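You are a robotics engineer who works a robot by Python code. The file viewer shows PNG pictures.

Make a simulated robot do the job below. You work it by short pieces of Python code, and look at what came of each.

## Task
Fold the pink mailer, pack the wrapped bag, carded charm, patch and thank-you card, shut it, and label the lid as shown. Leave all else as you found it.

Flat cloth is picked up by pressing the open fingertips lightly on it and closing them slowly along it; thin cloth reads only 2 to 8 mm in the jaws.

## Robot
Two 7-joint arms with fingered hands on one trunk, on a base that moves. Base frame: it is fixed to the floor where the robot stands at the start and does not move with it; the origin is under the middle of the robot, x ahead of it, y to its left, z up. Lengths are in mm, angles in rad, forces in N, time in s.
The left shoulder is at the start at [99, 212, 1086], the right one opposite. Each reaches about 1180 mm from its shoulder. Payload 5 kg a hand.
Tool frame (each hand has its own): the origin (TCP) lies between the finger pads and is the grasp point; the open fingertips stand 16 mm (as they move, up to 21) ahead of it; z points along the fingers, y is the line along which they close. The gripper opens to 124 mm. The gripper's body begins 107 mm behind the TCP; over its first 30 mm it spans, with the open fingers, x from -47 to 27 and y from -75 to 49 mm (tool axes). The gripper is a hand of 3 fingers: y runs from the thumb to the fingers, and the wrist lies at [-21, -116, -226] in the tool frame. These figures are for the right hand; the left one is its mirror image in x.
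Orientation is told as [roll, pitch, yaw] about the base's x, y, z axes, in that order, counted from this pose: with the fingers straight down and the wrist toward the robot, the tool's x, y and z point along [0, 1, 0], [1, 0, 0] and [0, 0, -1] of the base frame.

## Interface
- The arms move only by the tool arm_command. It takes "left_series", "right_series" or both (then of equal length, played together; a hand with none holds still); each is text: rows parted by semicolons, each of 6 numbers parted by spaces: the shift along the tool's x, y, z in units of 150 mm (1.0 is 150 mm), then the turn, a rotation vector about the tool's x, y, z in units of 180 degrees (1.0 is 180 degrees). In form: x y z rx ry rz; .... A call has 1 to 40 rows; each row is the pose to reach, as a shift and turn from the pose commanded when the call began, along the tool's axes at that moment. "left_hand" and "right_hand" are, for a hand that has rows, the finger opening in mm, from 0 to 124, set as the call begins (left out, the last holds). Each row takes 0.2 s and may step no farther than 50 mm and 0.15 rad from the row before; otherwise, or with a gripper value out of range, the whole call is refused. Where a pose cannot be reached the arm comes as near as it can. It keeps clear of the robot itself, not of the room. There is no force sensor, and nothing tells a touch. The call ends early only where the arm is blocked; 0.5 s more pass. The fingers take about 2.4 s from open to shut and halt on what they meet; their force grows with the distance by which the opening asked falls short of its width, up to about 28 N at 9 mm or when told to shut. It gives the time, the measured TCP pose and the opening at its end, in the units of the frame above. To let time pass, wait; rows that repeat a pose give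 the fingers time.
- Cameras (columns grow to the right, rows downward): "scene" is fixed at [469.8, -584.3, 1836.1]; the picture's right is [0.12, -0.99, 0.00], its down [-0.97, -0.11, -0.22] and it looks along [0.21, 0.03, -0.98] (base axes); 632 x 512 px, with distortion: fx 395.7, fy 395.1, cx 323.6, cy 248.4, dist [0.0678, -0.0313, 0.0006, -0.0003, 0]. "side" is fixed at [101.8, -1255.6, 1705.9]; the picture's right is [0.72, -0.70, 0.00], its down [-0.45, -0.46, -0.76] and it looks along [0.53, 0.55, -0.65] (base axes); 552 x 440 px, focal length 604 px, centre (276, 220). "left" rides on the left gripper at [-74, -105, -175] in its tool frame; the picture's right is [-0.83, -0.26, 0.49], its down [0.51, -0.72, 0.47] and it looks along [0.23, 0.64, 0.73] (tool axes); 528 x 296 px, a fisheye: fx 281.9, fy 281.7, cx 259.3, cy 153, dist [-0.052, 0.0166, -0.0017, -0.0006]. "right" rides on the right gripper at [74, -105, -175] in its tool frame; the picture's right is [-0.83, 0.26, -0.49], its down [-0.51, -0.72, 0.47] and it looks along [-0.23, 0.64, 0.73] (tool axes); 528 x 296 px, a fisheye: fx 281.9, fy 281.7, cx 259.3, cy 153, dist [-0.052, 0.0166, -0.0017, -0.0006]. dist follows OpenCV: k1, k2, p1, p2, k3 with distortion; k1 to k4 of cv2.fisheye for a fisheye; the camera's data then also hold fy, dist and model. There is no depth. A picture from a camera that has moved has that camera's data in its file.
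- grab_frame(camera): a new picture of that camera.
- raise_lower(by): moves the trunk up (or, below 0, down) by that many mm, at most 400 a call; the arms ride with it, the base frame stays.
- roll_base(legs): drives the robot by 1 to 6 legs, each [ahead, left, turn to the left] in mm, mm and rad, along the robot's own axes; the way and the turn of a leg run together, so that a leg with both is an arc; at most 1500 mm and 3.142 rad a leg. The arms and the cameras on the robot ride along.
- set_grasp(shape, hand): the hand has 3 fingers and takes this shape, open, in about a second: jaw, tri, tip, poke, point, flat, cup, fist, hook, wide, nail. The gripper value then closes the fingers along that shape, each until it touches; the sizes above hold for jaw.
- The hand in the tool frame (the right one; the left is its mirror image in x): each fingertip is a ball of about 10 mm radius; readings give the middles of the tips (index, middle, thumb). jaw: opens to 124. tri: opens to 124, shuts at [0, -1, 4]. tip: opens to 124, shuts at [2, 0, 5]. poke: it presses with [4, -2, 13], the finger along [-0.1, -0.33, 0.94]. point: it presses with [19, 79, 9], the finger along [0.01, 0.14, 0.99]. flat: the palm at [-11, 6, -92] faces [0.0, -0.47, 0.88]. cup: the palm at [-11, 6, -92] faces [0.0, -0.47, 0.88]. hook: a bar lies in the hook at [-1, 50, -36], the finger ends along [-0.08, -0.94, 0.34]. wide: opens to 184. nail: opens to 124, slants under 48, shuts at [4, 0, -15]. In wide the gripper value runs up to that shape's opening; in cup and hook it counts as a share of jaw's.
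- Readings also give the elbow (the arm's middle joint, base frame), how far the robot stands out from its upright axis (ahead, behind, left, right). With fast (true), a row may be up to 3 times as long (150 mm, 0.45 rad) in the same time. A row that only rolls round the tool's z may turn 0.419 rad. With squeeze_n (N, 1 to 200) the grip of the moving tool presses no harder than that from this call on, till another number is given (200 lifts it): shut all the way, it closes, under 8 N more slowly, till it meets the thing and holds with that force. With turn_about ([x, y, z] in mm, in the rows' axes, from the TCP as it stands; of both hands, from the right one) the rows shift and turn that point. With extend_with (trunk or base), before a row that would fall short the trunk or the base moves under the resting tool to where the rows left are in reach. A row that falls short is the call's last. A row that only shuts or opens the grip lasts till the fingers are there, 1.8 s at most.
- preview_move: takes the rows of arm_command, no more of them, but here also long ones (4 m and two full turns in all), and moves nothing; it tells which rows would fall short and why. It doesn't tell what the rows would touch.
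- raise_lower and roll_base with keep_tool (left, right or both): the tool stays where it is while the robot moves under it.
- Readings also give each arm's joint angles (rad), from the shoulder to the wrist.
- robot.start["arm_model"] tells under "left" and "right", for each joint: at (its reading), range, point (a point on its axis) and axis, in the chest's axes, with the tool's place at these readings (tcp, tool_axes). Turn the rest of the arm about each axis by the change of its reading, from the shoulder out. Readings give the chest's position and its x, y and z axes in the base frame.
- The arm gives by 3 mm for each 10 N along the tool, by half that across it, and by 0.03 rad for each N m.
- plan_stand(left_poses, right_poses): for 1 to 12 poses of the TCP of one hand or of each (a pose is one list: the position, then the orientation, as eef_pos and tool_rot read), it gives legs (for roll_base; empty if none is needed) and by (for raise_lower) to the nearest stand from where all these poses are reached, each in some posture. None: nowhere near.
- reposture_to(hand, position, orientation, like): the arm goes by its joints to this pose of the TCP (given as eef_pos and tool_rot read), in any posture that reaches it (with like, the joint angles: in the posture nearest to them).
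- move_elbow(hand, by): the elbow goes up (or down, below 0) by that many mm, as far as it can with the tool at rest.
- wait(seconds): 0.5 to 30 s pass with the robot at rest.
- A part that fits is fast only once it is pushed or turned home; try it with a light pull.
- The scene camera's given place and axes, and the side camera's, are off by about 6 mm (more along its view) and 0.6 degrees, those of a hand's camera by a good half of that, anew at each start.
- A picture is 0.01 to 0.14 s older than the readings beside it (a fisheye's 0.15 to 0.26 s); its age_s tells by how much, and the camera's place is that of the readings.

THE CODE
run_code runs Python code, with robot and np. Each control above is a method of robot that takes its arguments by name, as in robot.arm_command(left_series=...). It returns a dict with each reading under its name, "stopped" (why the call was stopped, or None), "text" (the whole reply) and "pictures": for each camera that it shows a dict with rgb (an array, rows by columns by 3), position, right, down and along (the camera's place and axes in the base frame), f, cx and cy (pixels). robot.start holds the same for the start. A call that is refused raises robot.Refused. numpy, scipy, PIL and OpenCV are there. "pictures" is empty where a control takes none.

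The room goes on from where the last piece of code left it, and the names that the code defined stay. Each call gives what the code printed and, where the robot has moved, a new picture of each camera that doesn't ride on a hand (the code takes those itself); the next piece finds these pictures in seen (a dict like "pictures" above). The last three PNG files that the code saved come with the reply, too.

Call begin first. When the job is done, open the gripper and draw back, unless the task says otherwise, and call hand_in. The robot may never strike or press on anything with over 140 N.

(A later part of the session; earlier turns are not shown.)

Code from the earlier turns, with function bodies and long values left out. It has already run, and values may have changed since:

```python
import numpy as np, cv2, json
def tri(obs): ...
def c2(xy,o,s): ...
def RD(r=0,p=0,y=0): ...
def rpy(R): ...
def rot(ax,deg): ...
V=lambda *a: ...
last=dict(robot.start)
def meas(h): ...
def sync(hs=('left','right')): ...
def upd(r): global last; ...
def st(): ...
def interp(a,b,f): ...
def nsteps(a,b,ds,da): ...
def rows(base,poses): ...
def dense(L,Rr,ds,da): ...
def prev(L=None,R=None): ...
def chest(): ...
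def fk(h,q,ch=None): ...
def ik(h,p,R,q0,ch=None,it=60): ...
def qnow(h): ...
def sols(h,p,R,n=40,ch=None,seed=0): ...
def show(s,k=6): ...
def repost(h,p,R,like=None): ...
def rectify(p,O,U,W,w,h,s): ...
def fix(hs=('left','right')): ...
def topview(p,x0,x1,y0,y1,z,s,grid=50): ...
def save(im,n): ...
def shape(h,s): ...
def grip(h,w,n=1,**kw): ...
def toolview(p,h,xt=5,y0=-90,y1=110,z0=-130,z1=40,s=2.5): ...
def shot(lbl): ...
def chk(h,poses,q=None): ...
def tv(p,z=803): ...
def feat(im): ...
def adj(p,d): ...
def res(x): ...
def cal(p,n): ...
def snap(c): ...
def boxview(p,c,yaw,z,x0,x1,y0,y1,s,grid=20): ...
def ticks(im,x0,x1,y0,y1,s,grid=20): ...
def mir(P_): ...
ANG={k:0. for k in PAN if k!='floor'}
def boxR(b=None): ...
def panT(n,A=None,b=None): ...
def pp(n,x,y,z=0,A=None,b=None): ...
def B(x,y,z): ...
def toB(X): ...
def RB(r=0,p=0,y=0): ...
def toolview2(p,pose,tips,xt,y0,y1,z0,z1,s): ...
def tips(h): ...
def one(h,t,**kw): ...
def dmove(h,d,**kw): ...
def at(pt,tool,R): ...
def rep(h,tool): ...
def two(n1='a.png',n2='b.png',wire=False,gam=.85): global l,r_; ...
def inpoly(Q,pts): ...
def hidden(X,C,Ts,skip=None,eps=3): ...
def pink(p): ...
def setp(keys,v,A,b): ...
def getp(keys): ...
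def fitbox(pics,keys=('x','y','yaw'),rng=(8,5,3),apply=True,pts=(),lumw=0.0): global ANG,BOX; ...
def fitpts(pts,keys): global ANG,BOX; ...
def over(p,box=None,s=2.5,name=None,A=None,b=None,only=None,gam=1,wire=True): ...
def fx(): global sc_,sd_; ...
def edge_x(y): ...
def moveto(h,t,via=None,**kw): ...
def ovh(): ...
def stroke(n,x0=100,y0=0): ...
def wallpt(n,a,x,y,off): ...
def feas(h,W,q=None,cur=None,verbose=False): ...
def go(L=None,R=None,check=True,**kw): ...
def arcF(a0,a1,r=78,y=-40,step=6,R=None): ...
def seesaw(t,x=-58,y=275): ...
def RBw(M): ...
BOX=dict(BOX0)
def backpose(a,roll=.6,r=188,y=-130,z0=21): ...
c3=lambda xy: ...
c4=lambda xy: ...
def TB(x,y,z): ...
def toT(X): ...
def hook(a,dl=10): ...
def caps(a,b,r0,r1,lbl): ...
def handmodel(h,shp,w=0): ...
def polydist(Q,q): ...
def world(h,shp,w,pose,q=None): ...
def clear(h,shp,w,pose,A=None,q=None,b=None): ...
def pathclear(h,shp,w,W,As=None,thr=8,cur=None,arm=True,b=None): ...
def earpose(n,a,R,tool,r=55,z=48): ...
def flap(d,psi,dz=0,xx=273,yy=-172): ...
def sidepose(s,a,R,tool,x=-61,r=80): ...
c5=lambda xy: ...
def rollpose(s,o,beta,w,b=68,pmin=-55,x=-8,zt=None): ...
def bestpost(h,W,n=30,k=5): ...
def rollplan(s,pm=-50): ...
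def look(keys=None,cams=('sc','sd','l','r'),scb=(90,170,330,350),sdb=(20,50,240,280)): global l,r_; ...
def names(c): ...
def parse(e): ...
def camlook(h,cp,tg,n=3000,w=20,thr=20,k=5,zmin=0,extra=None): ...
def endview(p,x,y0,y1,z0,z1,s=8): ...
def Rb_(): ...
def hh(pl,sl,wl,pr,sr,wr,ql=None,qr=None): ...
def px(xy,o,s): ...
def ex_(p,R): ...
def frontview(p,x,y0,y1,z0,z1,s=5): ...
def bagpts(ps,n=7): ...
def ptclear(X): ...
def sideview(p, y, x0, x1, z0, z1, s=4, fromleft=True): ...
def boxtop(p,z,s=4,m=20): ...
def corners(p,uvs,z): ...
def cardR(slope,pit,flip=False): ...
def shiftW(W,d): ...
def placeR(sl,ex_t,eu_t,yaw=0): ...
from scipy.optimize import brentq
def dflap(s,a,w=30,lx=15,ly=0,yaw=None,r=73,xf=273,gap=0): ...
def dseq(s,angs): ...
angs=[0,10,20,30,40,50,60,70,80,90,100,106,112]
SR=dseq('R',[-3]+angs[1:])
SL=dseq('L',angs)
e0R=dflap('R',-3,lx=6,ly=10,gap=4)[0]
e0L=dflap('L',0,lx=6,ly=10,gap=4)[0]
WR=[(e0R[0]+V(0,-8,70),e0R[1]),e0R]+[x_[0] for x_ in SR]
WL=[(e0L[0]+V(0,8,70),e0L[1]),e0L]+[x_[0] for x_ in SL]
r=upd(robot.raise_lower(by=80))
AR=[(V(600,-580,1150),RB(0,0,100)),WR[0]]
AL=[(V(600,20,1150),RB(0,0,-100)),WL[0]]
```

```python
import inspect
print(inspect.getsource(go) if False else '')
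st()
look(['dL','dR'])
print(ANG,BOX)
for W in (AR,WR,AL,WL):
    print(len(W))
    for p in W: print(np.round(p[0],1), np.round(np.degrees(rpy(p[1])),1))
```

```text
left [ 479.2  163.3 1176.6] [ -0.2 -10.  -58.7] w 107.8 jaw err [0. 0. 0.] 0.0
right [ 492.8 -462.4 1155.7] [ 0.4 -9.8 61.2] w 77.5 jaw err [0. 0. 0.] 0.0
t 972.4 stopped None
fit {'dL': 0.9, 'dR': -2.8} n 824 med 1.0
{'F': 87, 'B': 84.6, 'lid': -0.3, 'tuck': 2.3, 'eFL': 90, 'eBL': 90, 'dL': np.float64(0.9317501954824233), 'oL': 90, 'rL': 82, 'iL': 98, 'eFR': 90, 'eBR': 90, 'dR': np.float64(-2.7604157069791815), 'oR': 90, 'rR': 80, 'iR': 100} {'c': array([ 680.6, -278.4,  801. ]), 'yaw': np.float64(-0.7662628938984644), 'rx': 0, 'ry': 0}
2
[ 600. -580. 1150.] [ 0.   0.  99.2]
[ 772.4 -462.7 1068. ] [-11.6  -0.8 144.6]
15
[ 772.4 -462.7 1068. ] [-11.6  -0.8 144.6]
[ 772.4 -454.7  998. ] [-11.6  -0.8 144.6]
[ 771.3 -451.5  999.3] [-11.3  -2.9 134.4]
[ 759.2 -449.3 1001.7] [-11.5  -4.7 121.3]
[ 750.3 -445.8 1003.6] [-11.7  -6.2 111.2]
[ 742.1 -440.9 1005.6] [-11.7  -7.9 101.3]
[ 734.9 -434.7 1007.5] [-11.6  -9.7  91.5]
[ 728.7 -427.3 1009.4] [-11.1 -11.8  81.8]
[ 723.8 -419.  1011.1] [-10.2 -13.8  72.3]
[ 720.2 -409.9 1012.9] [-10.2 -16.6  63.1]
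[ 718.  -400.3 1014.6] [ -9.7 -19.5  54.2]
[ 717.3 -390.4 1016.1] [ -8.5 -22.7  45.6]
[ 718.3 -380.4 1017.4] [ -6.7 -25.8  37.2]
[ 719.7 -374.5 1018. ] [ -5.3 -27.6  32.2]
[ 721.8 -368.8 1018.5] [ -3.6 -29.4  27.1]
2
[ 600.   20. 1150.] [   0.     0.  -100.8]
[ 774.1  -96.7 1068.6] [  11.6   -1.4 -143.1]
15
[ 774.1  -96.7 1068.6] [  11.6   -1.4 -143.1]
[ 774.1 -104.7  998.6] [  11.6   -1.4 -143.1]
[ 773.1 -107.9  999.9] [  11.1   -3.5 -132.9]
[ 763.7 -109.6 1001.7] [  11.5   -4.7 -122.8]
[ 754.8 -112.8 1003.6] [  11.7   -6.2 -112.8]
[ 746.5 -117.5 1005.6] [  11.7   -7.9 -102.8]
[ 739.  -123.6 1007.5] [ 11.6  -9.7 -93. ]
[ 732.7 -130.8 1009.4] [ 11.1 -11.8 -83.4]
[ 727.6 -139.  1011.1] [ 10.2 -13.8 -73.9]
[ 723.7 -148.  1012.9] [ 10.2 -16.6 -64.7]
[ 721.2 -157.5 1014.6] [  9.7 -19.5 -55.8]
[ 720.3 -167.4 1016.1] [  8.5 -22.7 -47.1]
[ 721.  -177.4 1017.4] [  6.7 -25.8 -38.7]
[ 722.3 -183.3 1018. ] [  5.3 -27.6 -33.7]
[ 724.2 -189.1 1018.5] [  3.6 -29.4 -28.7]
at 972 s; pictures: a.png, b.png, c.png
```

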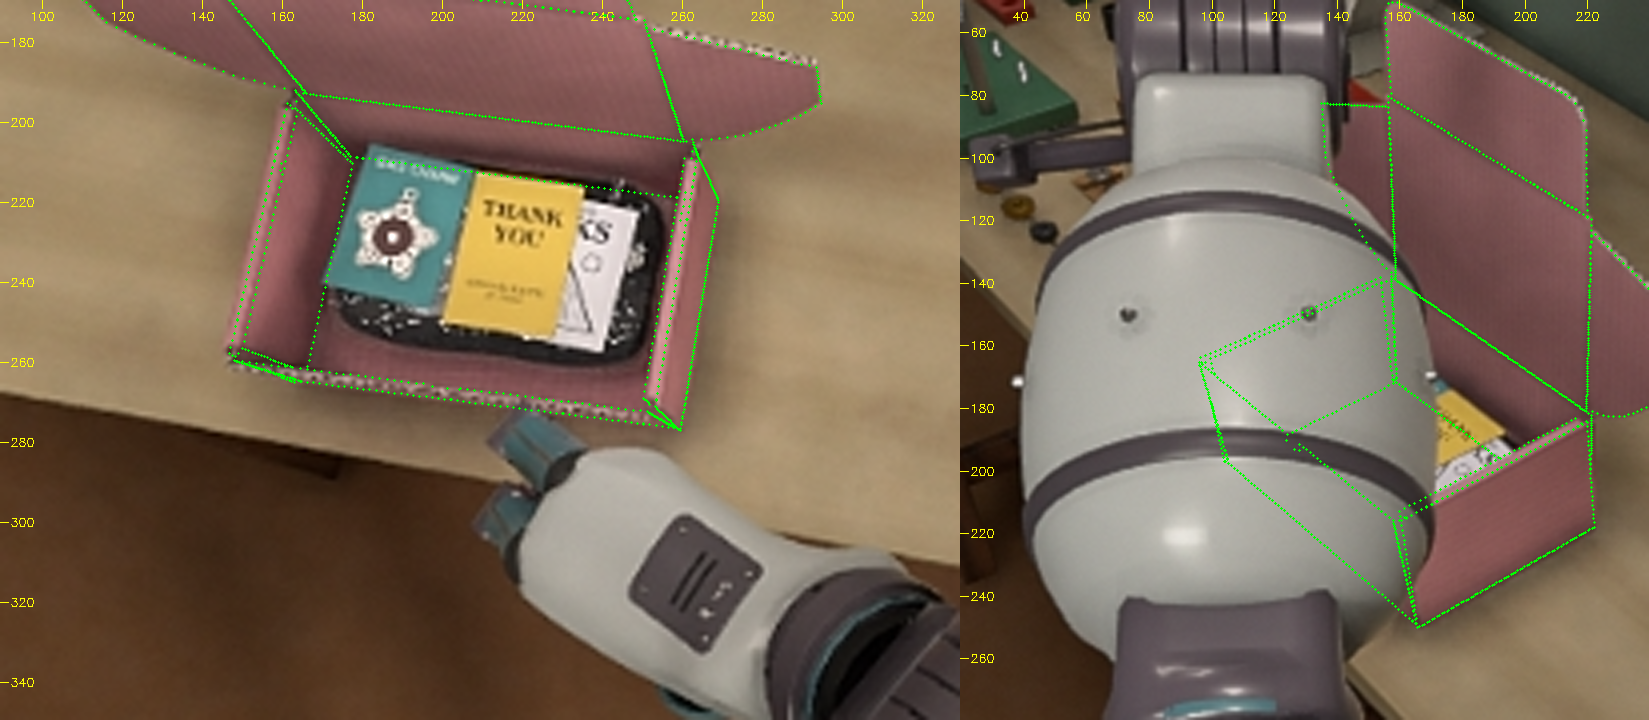

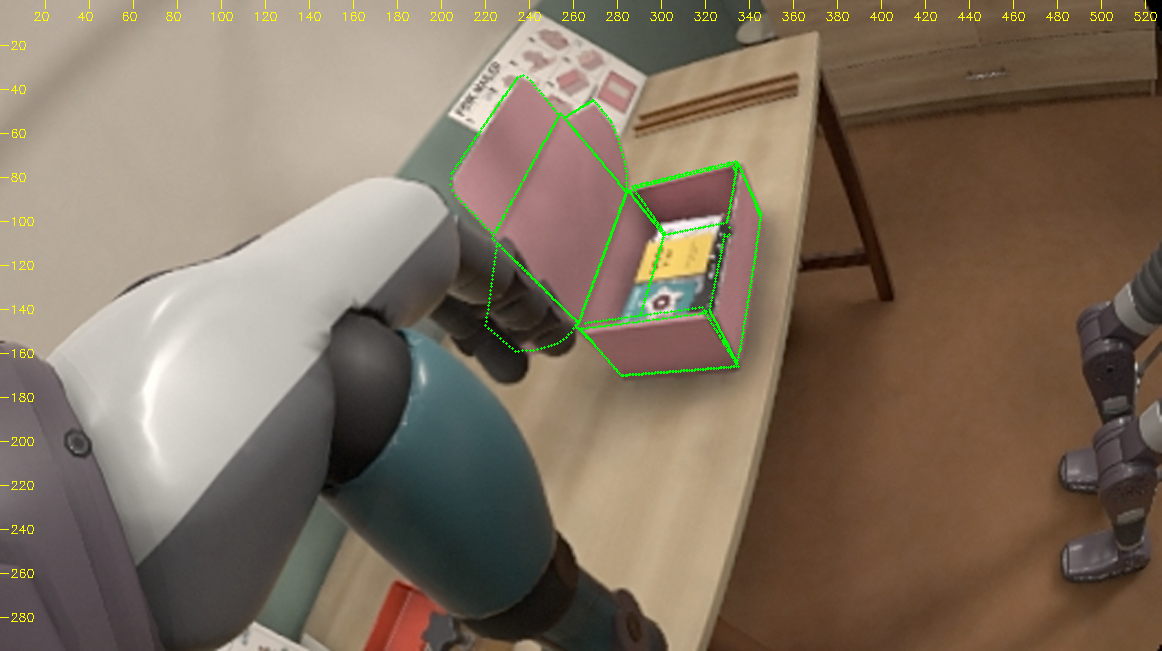

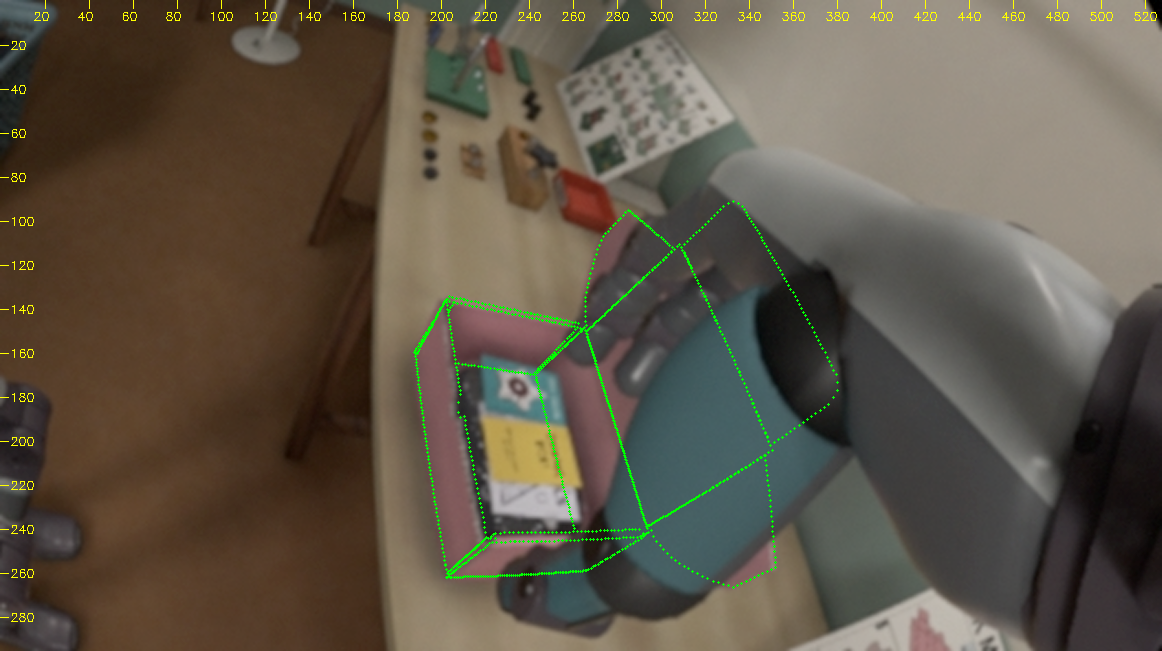

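```python
print(np.round(qnow('right'),2), np.round(qnow('left'),2))
print({k:v for k,v in last.items() if k not in ('pictures','text')})
```

```text
[ 1.   1.3 -0.3  2.4  1.8 -1.2 -0.1] [ 1.5  1.9 -0.9  2.2  2.3 -1.  -0.8]
{'stopped': None, 'clock': 972.4, 'left_eef_pos': [479.2, 163.3, 1176.6], 'left_tool_rot': [-0.003, -0.174, -1.024], 'left_width': 107.8, 'left_shape': 'jaw', 'left_fingertips': [[-9.2, 65.9, 5.1], [15.0, 64.6, 4.3], [-0.8, -65.8, 3.2]], 'left_joint angles': [1.475, 1.857, -0.929, 2.18, 2.323, -0.988, -0.794], 'left_elbow': [-5.5, 436.1, 1350.6], 'right_eef_pos': [492.8, -462.4, 1155.7], 'right_tool_rot': [0.007, -0.171, 1.069], 'right_width': 77.5, 'right_shape': 'jaw', 'right_fingertips': [[9.1, 48.3, 5.7], [-15.8, 49.1, 4.8], [-0.1, -50.4, 4.1]], 'right_joint angles': [1.002, 1.288, -0.271, 2.382, 1.765, -1.161, -0.133], 'right_elbow': [168.9, -914.1, 1184.3], 'trunk travel left (down, up)': [-472.0, 92.0], 'robot x, y, heading': [9.6, -244.5, -0.013], 'stands out': [550.0, 260.0, 762.0, 761.0], 'chest position': [51.5, -241.5, 1288.3], 'chest axes': [[0.9178, -0.0122, -0.3969], [0.0133, 0.9999, -0.0002], [0.3969, -0.0051, 0.9178]], 'arm_model': {'left': {'at': [1.95163, 0.44192, -0.99728, 2.13175, 0.89466, -2.0101, 1.29311], 'range': [[-1.15192, 2.96706], [-0.40143, 2.56563], [-2.56563, 2.56563], [0.03491, 2.51327], [-2.86234, 2.86234], [-2.00713, 2.00713], [-3.00197, 3.00197]], 'point': [[20.0, 127.9, 0.0], [20.0, 211.7, 0.0], [140.4, 273.1, 48.2], [426.2, 389.0, 183.6], [406.9, 264.5, 257.0], [306.4, 3.1, 365.3], [359.0, 3.2, 349.4]], 'axis': [[0.0, -1.0, 0.0], [-0.3717, 0.0, 0.9284], [-0.8392, -0.4277, -0.336], [0.5276, -0.4904, -0.6936], [0.3348, 0.8705, -0.3608], [-0.2787, -0.2743, -0.9204], [-0.9571, -0.0003, 0.2899]], 'slides': [False, False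, False, False, False, False, False], 'tcp': [532.9, -18.1, 251.5], 'tool_axes': [[-0.0003, 1.0, -0.0001], [0.8075, 0.0003, 0.5899], [0.5899, 0.0001, -0.8075]]}, 'right': {'at': [1.51582, 2.43578, -0.9608, 2.2986, 2.06647, -0.68207, -0.05603], 'range': [[-1.15192, 2.96706], [-0.40143, 2.56563], [-2.56563, 2.56563], [0.03491, 2.51327], [-2.86234, 2.86234], [-2.00713, 2.00713], [-3.00197, 3.00197]], 'point': [[20.0, -128.0, 0.0], [20.0, -211.7, 0.0], [-89.1, -304.8, 6.0], [-323.4, -544.5, 39.5], [-199.5, -581.6, 106.9], [78.3, -591.9, 220.3], [131.0, -591.9, 204.3]], 'axis': [[0.0, -1.0, 0.0], [-0.0549, 0.0, -0.9985], [-0.7599, -0.6487, 0.0418], [-0.326, 0.436, 0.8388], [0.9254, -0.0343, 0.3775], [-0.015, -0.9984, -0.054], [0.9571, 0.0013, -0.2898]], 'slides': [False, False, False, False, False, False, False], 'tcp': [304.9, -570.3, 106.5], 'tool_axes': [[-0.0012, 1.0, 0.0004], [0.8074, 0.0007, 0.59], [0.59, 0.0011, -0.8074]]}}, 'taken': '', "left joints allow a turn about the tool's z of": [1.745, -1.047], "right joints allow a turn about the tool's z of": [0.175, -3.316], 'right hand out of reach, approached as far as the arm can': 'row 4 (row 4: joint 4 at its end (1 is at the shoulder); short by 20.0 mm and 0.035 rad)', 'left hand out of reach, approached as far as the arm can': 'row 4 (row 4: the arm is stretched; short by 5.0 mm and 0.0 rad)'}
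at 972 s; pictures: none, as the robot has not moved
```

```python
print(prev(R=AR+WR[1:]))
print(prev(L=AL+WL[1:]))
print(feas('right',AR+WR[1:],verbose=True))
print(feas('left',AL+WL[1:],verbose=True))
```

```text
every row is in reach
right fingertips at the last pose, as now bent (base frame): [[758.0, -341.0, 1041.0], [769.0, -364.0, 1042.0], [685.0, -389.0, 993.0]]
{'stopped': None, 'text': 'every row is in reach\nright fingertips at the last pose, as now bent (base frame): [[758.0, -341.0, 1041.0], [769.0, -364.0, 1042.0], [685.0, -389.0, 993.0]]', 'every row is in reach': '', 'right fingertips at the last pose, as now bent (base frame)': [[758.0, -341.0, 1041.0], [769.0, -364.0, 1042.0], [685.0, -389.0, 993.0]], 'pictures': {}}
every row is in reach
left fingertips at the last pose, as now bent (base frame): [[771.0, -225.0, 1049.0], [782.0, -204.0, 1050.0], [674.0, -162.0, 986.0]]
{'stopped': None, 'text': 'every row is in reach\nleft fingertips at the last pose, as now bent (base frame): [[771.0, -225.0, 1049.0], [782.0, -204.0, 1050.0], [674.0, -162.0, 986.0]]', 'every row is in reach': '', 'left fingertips at the last pose, as now bent (base frame)': [[771.0, -225.0, 1049.0], [782.0, -204.0, 1050.0], [674.0, -162.0, 986.0]], 'pictures': {}}
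right ok margin 0.00 lowest elbow 976 [0.9, 0.75, -0.55, 2.19, 0.49, -1.0, 0.46]
True
left ok margin 0.13 lowest elbow 998 [1.05, 0.73, -0.76, 2.19, 0.37, -1.03, 0.63]
True
at 972 s; pictures: scene, side
```

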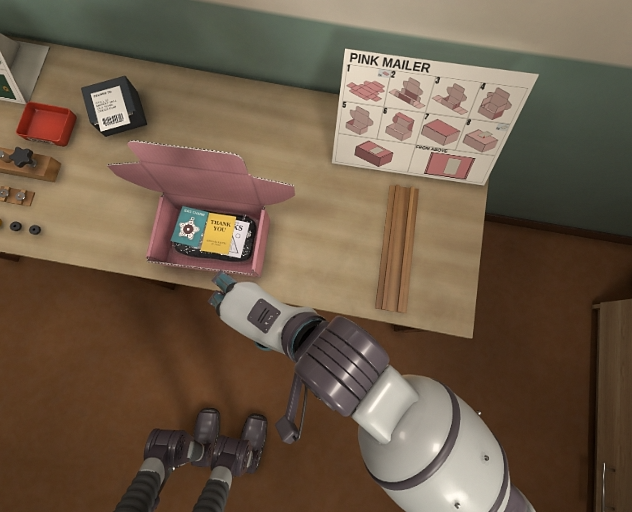

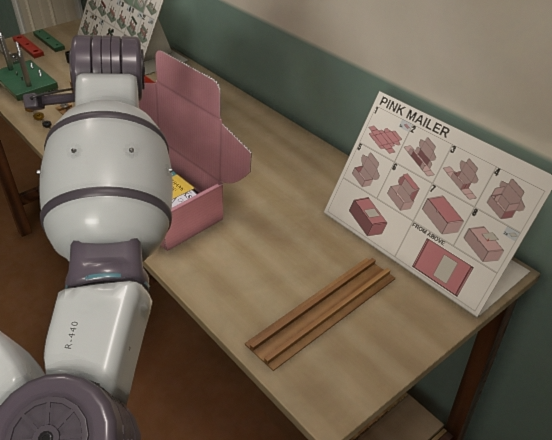

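```python
go(L=AL[:1],R=AR[:1],lh=30,rh=30,squeeze_n=200)
st()
print(last['left_elbow'],last['right_elbow'],np.round(qnow('left'),2),np.round(qnow('right'),2))
upd(robot.move_elbow(hand='right',by=150)); print(last['right_elbow'],np.round(qnow('right'),2))
upd(robot.move_elbow(hand='left',by=50)); print(last['left_elbow'],np.round(qnow('left'),2))
sync()
print(feas('right',WR,verbose=True))
print(feas('left',WL,verbose=True))
```

```text
left [ 599.7   18.1 1152.7] [   0.2    0.1 -100.4] w 28.7 jaw err [-0.3 -1.9  2.7] 0.4
right [ 601.  -581.  1151.5] [-0.4  0.1 99.4] w 30.7 jaw err [ 1.  -1.   1.5] 0.4
t 975.1 stopped None
[315.7, 374.2, 1207.1] [291.9, -856.1, 1150.8] [ 1.6  1.1 -0.8  1.9  2.  -1.6 -0.9] [ 1.3  1.  -0.5  1.8  1.9 -1.8 -1. ]
[252.5, -897.4, 1299.6] [ 2.   1.2 -1.5  1.8  2.2 -1.5 -1.1]
[304.4, 390.7, 1261.3] [ 1.8  1.1 -1.2  1.9  2.1 -1.5 -1. ]
right ok margin 0.28 lowest elbow 1179 [1.57, 1.05, -1.39, 2.19, 0.31, -0.78, 1.09]
True
left ok margin 0.26 lowest elbow 1089 [1.32, 0.87, -1.09, 2.19, 0.33, -0.94, 0.91]
True
at 979 s; pictures: scene, side
```

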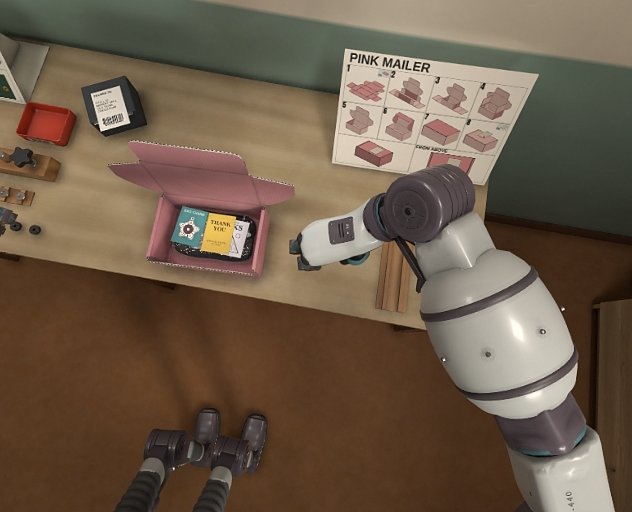

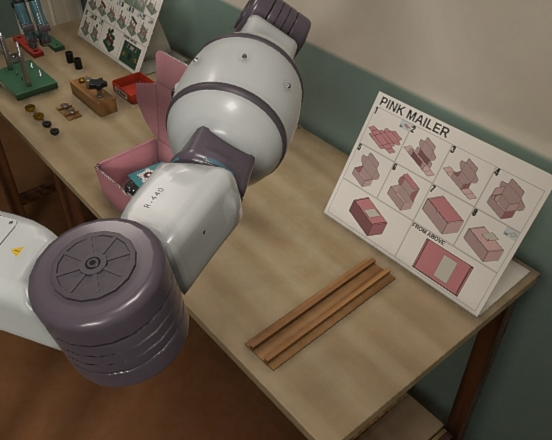

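```python
fx()
print(tri([(sc_,(345,48)),(sd_,(380,92))]), tri([(sc_,(538,74)),(sd_,(552,170))]))
fix()
print(pathclear('right','jaw',30,[WR[0]]), pathclear('left','jaw',30,[WL[0]]))
go(L=[WL[0]],R=[WR[0]])
fix(); st()
look(['dL','dR'],scb=(70,110,330,300),sdb=(70,30,290,260))
```

```text
(array([1094. , -561.8, 1060.1]), [0.3, 0.3]) (array([1056.9, -970.4, 1081.9]), [0.4, 0.4])
right clear: 
left clear: 
None None
left [ 774.6  -95.2 1066. ] [  11.5   -1.8 -143. ] w 28.8 jaw err [ 0.5  1.5 -2.6] 0.4
right [ 773.3 -462.2 1066.8] [-11.3  -0.6 144.4] w 30.7 jaw err [ 0.9  0.5 -1.2] 0.4
t 983.7 stopped None
fit {'dL': 1.5, 'dR': -3.6} n 642 med 0.75
at 984 s; pictures: scene, side, a.png, b.png, c.png
```

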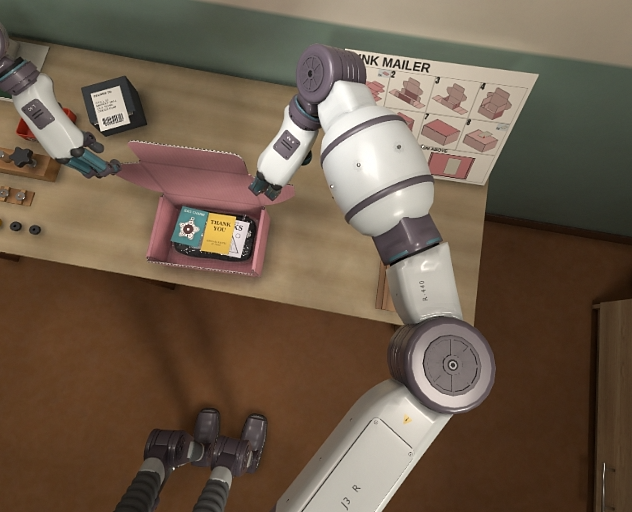

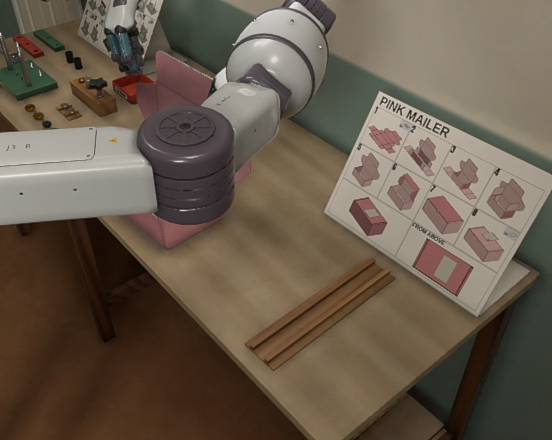

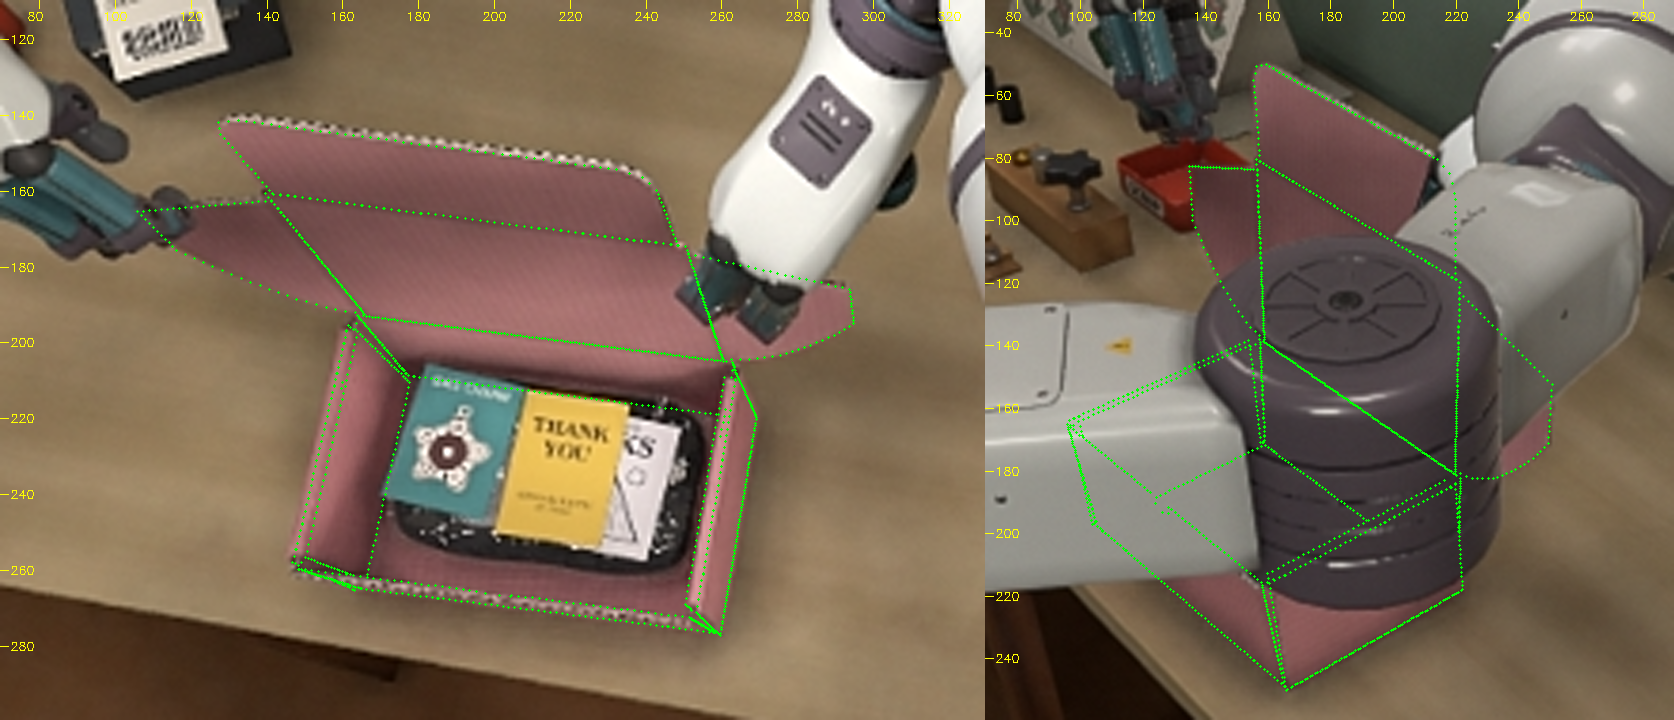

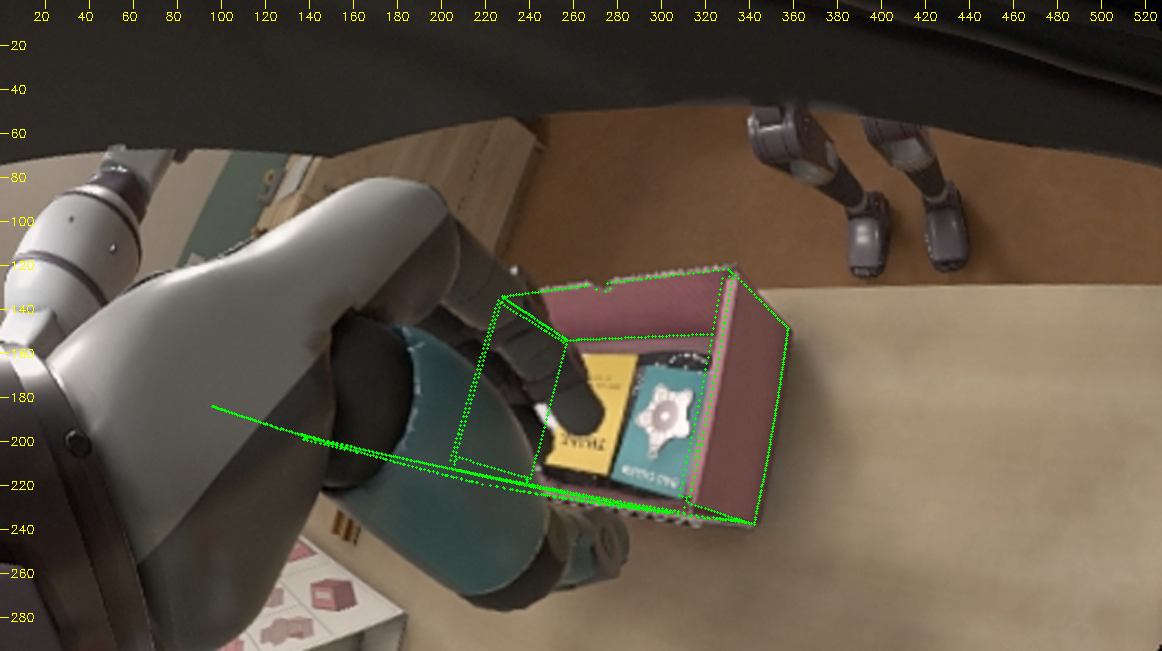

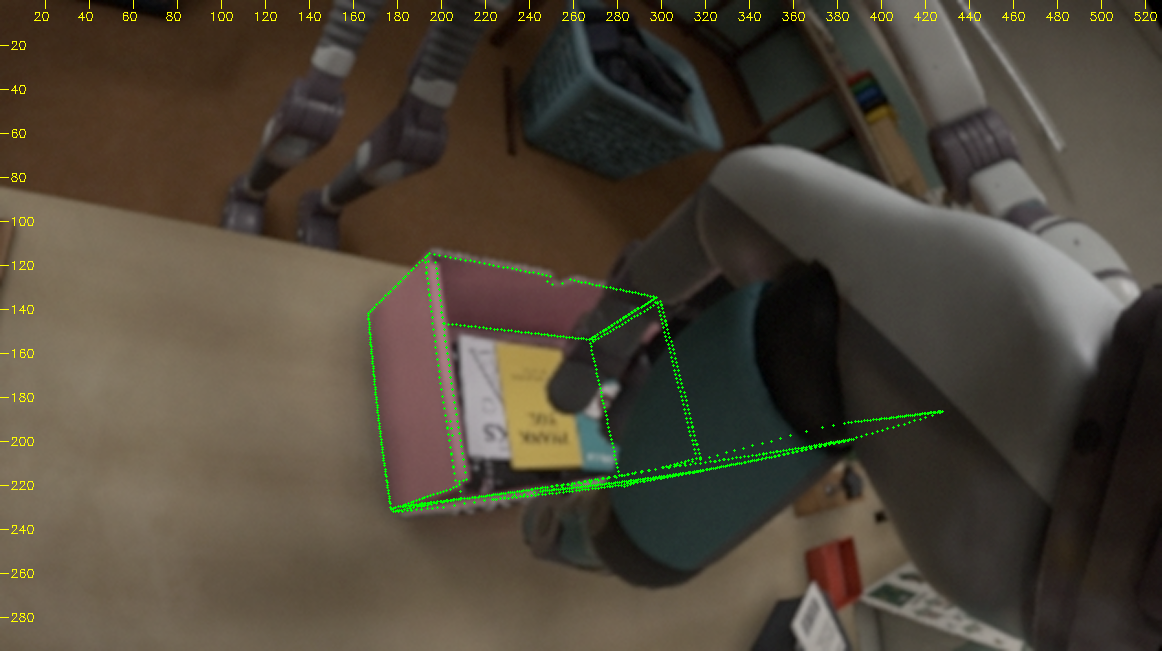

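```python
go(L=[WL[1]],R=[WR[1]],ds=12)
st()
print(tips('left'),tips('right'))
look(['dL','dR'],scb=(70,110,330,300),sdb=(70,30,290,260))
```

```text
left [ 773.4 -105.1  998.3] [  11.3   -1.8 -143. ] w 28.8 jaw err [-0.7 -0.4 -0.3] 0.4
right [ 772.  -453.4  995.6] [-11.3  -0.6 144.6] w 30.7 jaw err [-0.4  1.3 -2.4] 0.3
t 985.4 stopped None
[[ 749.4 -114.2  992.6]
 [ 762.9 -131.9  997.6]
 [ 794.2  -90.2  994.1]] [[ 746.8 -444.9  989.1]
 [ 761.  -424.7  994.2]
 [ 793.8 -468.1  992.4]]
fit {'dL': 0.4, 'dR': -2.5} n 516 med 1.0
at 985 s; pictures: scene, side, a.png, b.png, c.png
```

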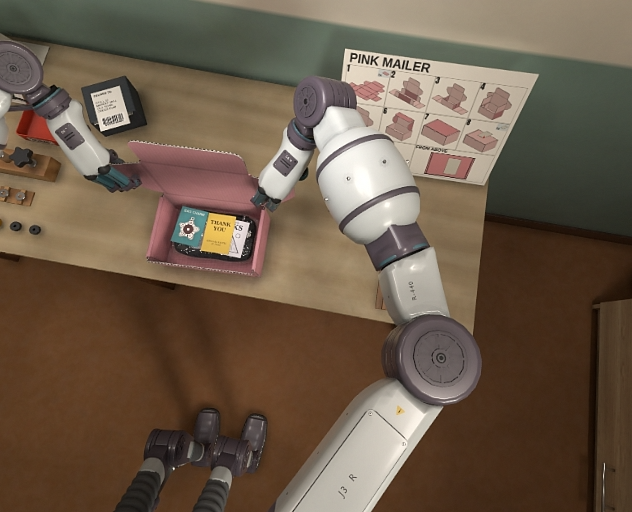

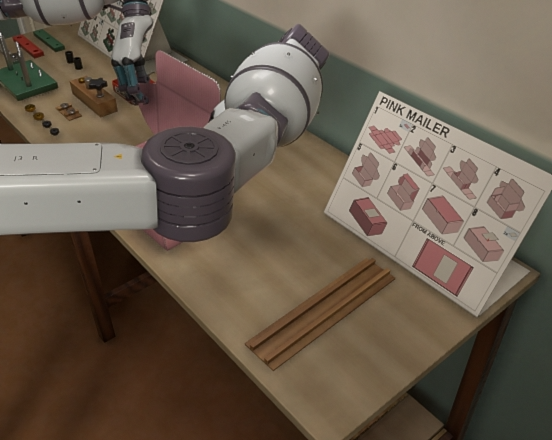

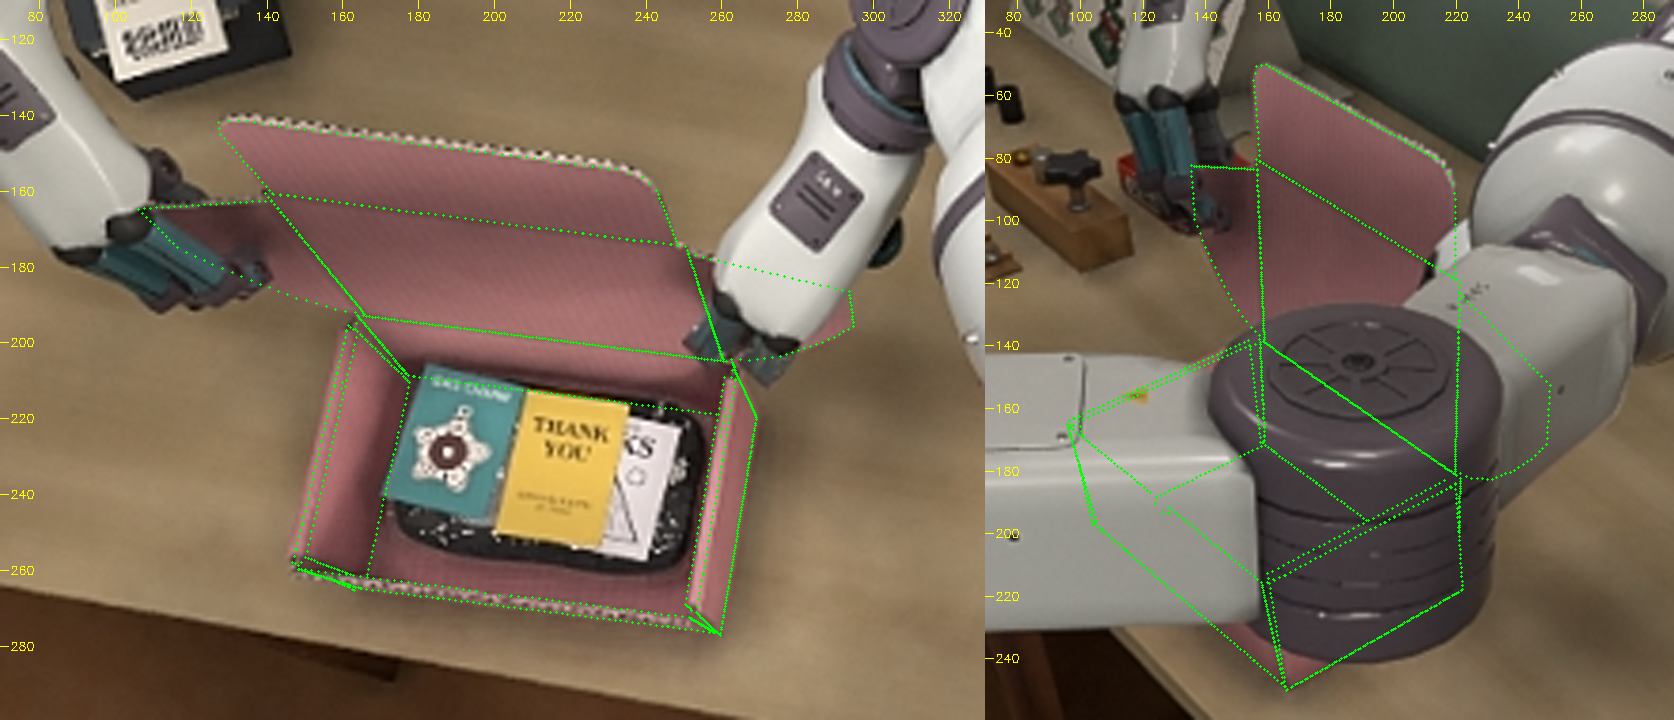

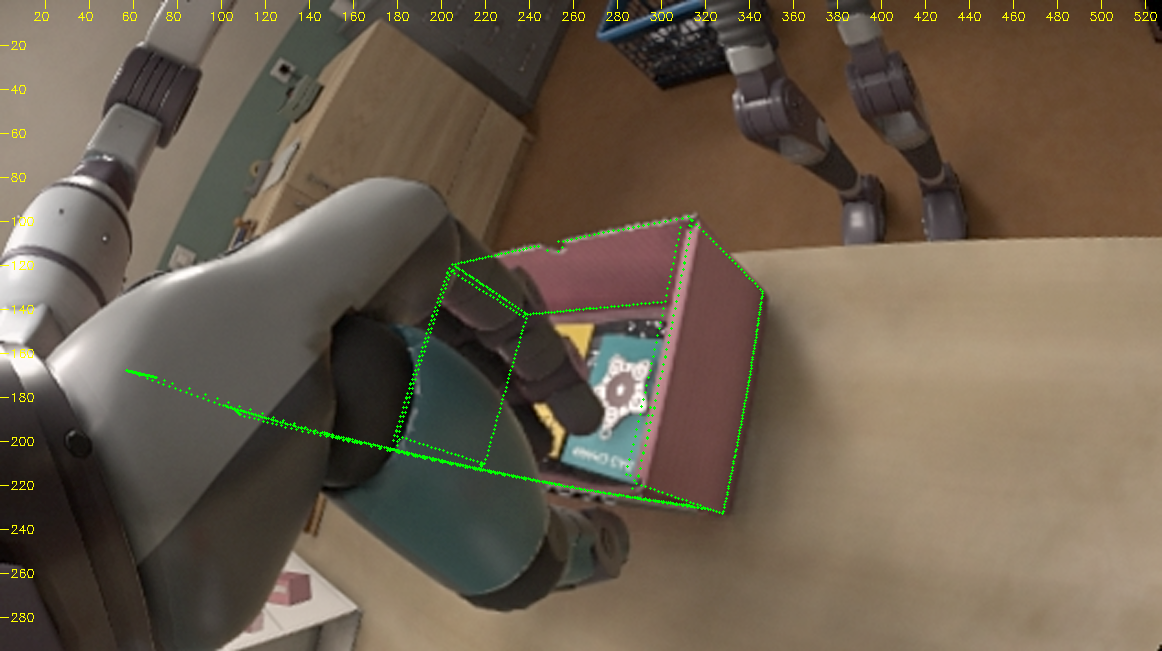

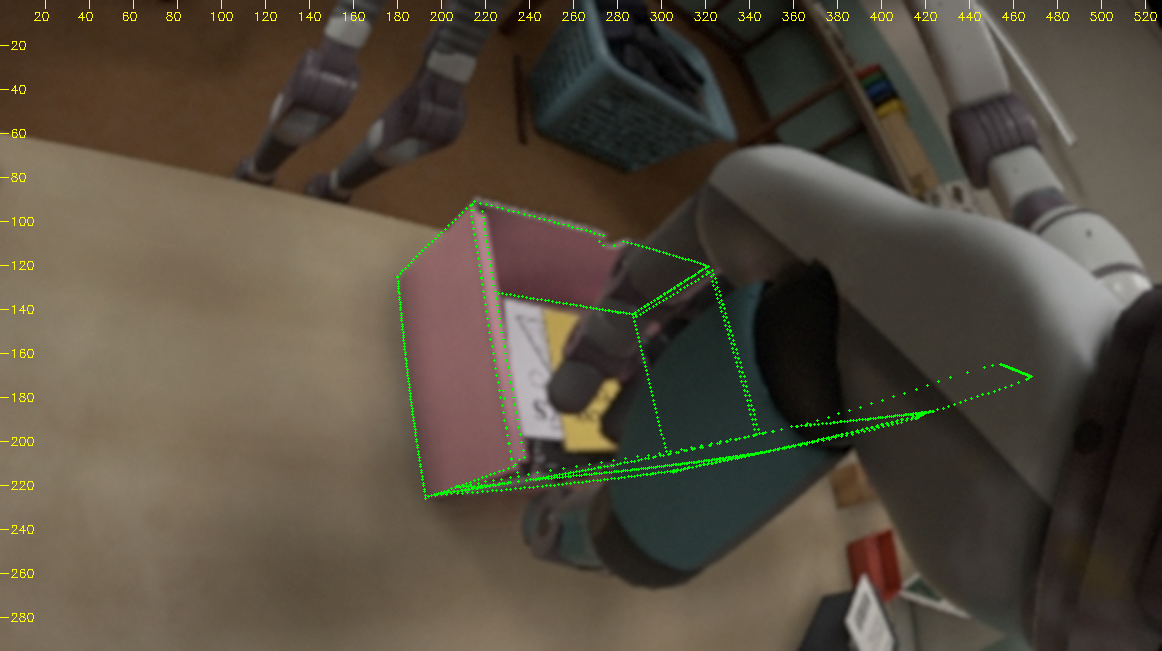

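```python
go(L=WL[2:8],R=WR[2:8],ds=8,da=0.07)
st()
print(last['left_fingertips'],last['right_fingertips'])
ANG['dL']=50;ANG['dR']=50
look(None,cams=('sc','sd','l','r'),scb=(70,110,330,300),sdb=(70,30,290,260))
```

```text
left [ 730.8 -130.5 1007.7] [ 10.9 -12.  -83.7] w 28.5 jaw err [-1.9  0.3 -1.7] 0.4
right [ 727.3 -427.8 1008.3] [-11.  -11.7  81.8] w 30.2 jaw err [-1.4 -0.5 -1.1] 0.1
t 989.6 stopped None
[[-8.3, 24.5, 4.9], [15.1, 24.0, 5.0], [1.3, -28.0, 3.8]] [[8.9, 25.4, 5.1], [-15.3, 24.0, 4.1], [-0.2, -26.2, 4.1]]
at 990 s; pictures: scene, side, a.png, b.png, c.png
```

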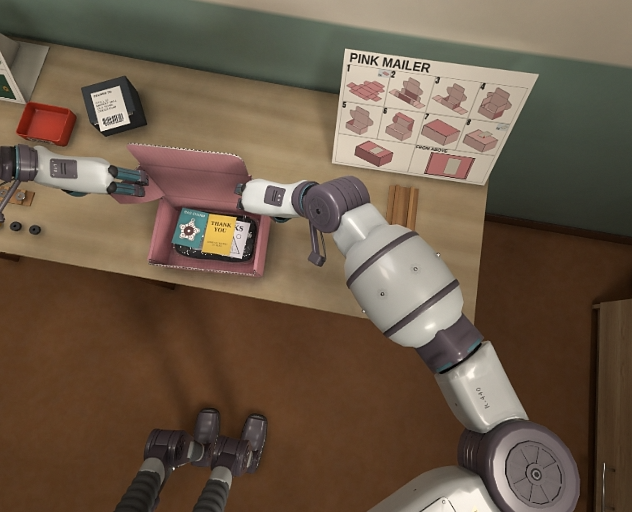

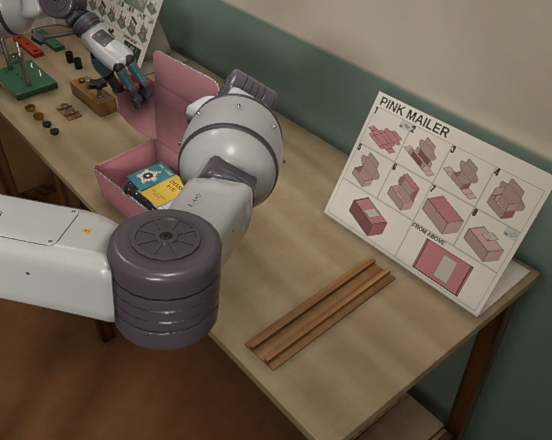

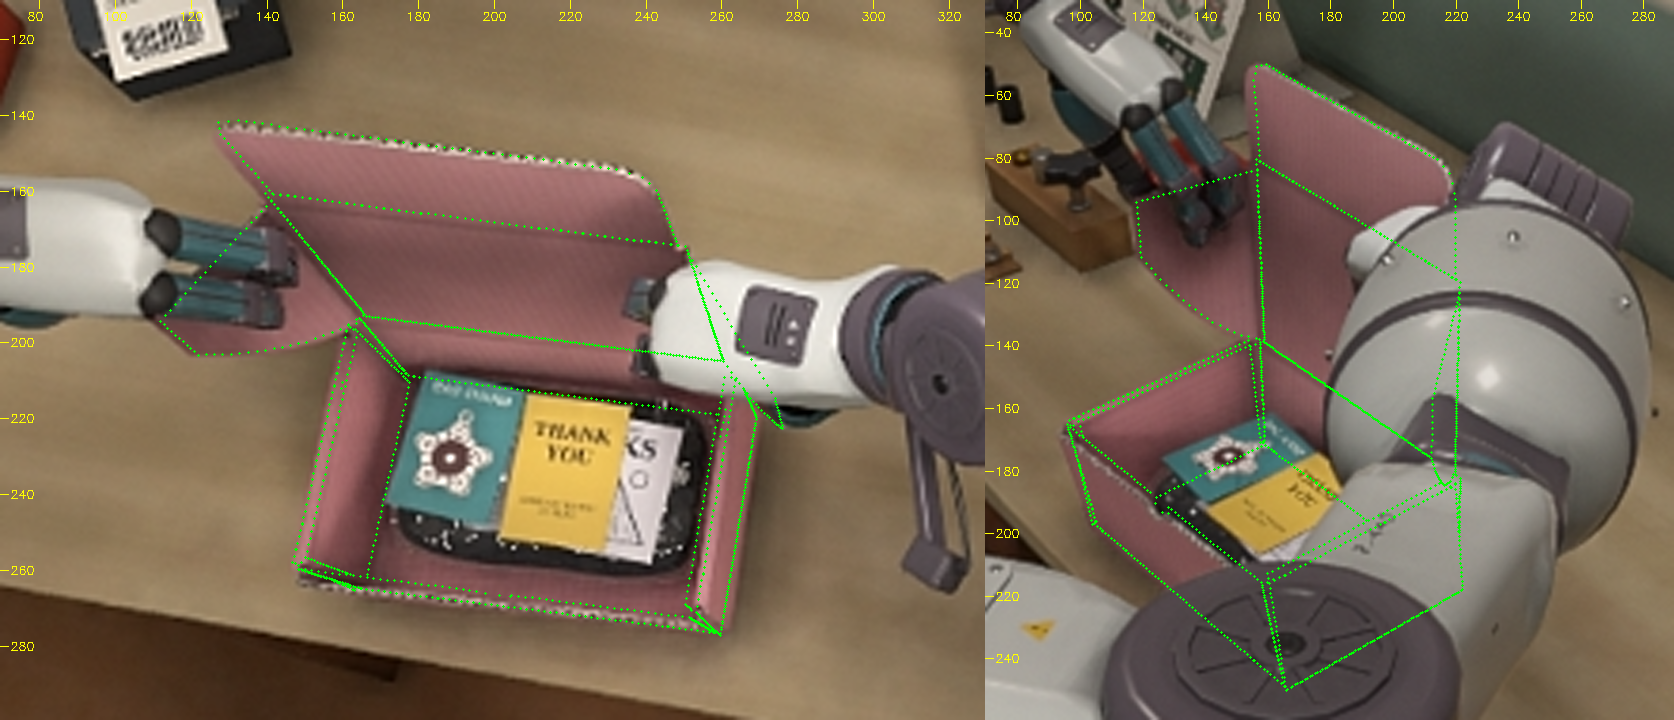

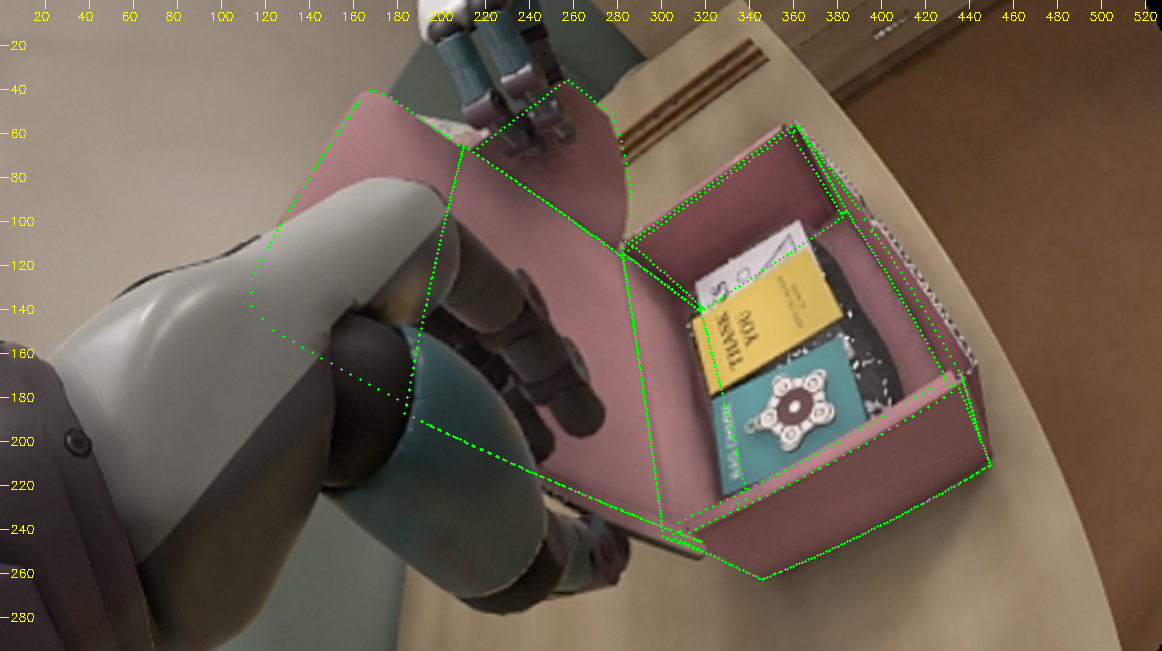

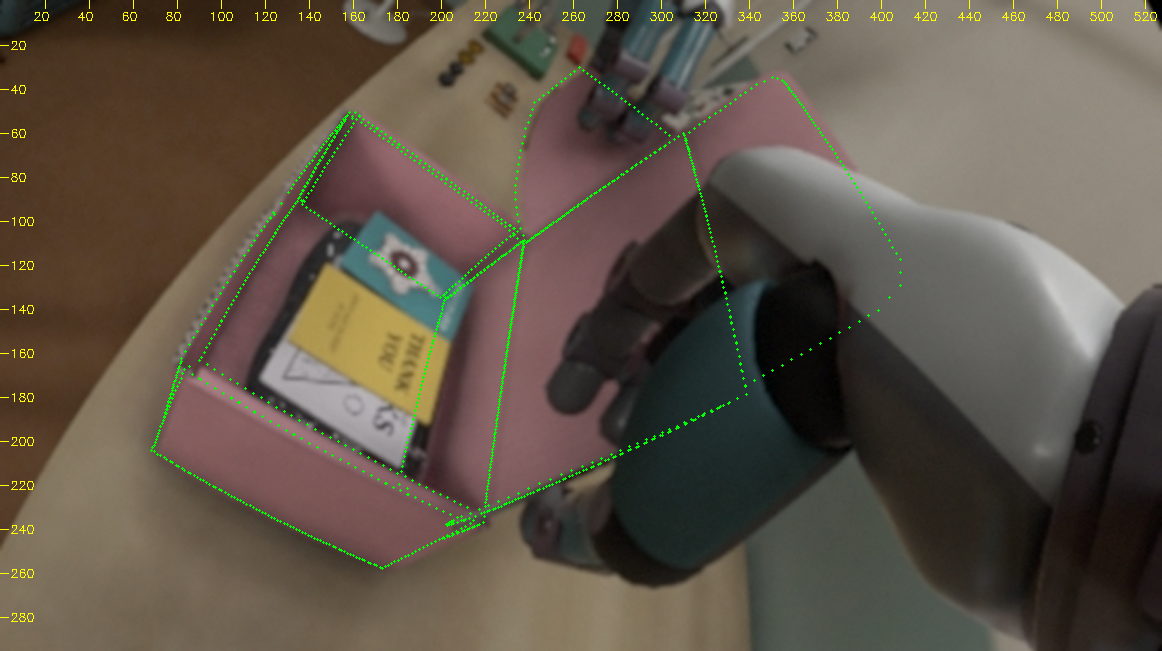

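```python
go(L=WL[8:],R=WR[8:],ds=8,da=0.07)
st()
print(last['left_fingertips'],last['right_fingertips'])
ANG['dL']=110;ANG['dR']=110
look(['x','y','yaw','lid','dL','dR'],scb=(70,110,330,300),sdb=(70,30,290,260))
```

```text
left [ 723.2 -188.7 1018.2] [  3.3 -29.5 -28.9] w 29.8 jaw err [-1.   0.4 -0.3] 0.4
right [ 722.1 -370.7 1018.2] [ -3.7 -29.2  27.1] w 28.7 jaw err [ 0.3 -1.9 -0.3] 0.2
t 993.9 stopped None
[[-7.4, 25.0, 4.4], [15.6, 25.7, 5.2], [0.8, -26.0, 2.8]] [[7.6, 23.7, 4.6], [-15.1, 23.3, 5.8], [-0.2, -26.2, 4.1]]
fit {'x': 673.3, 'y': -281.8, 'yaw': -0.7, 'lid': -2.7, 'dL': 110.6, 'dR': 115.6} n 499 med 0.71
at 994 s; pictures: scene, side, a.png, b.png, c.png
```

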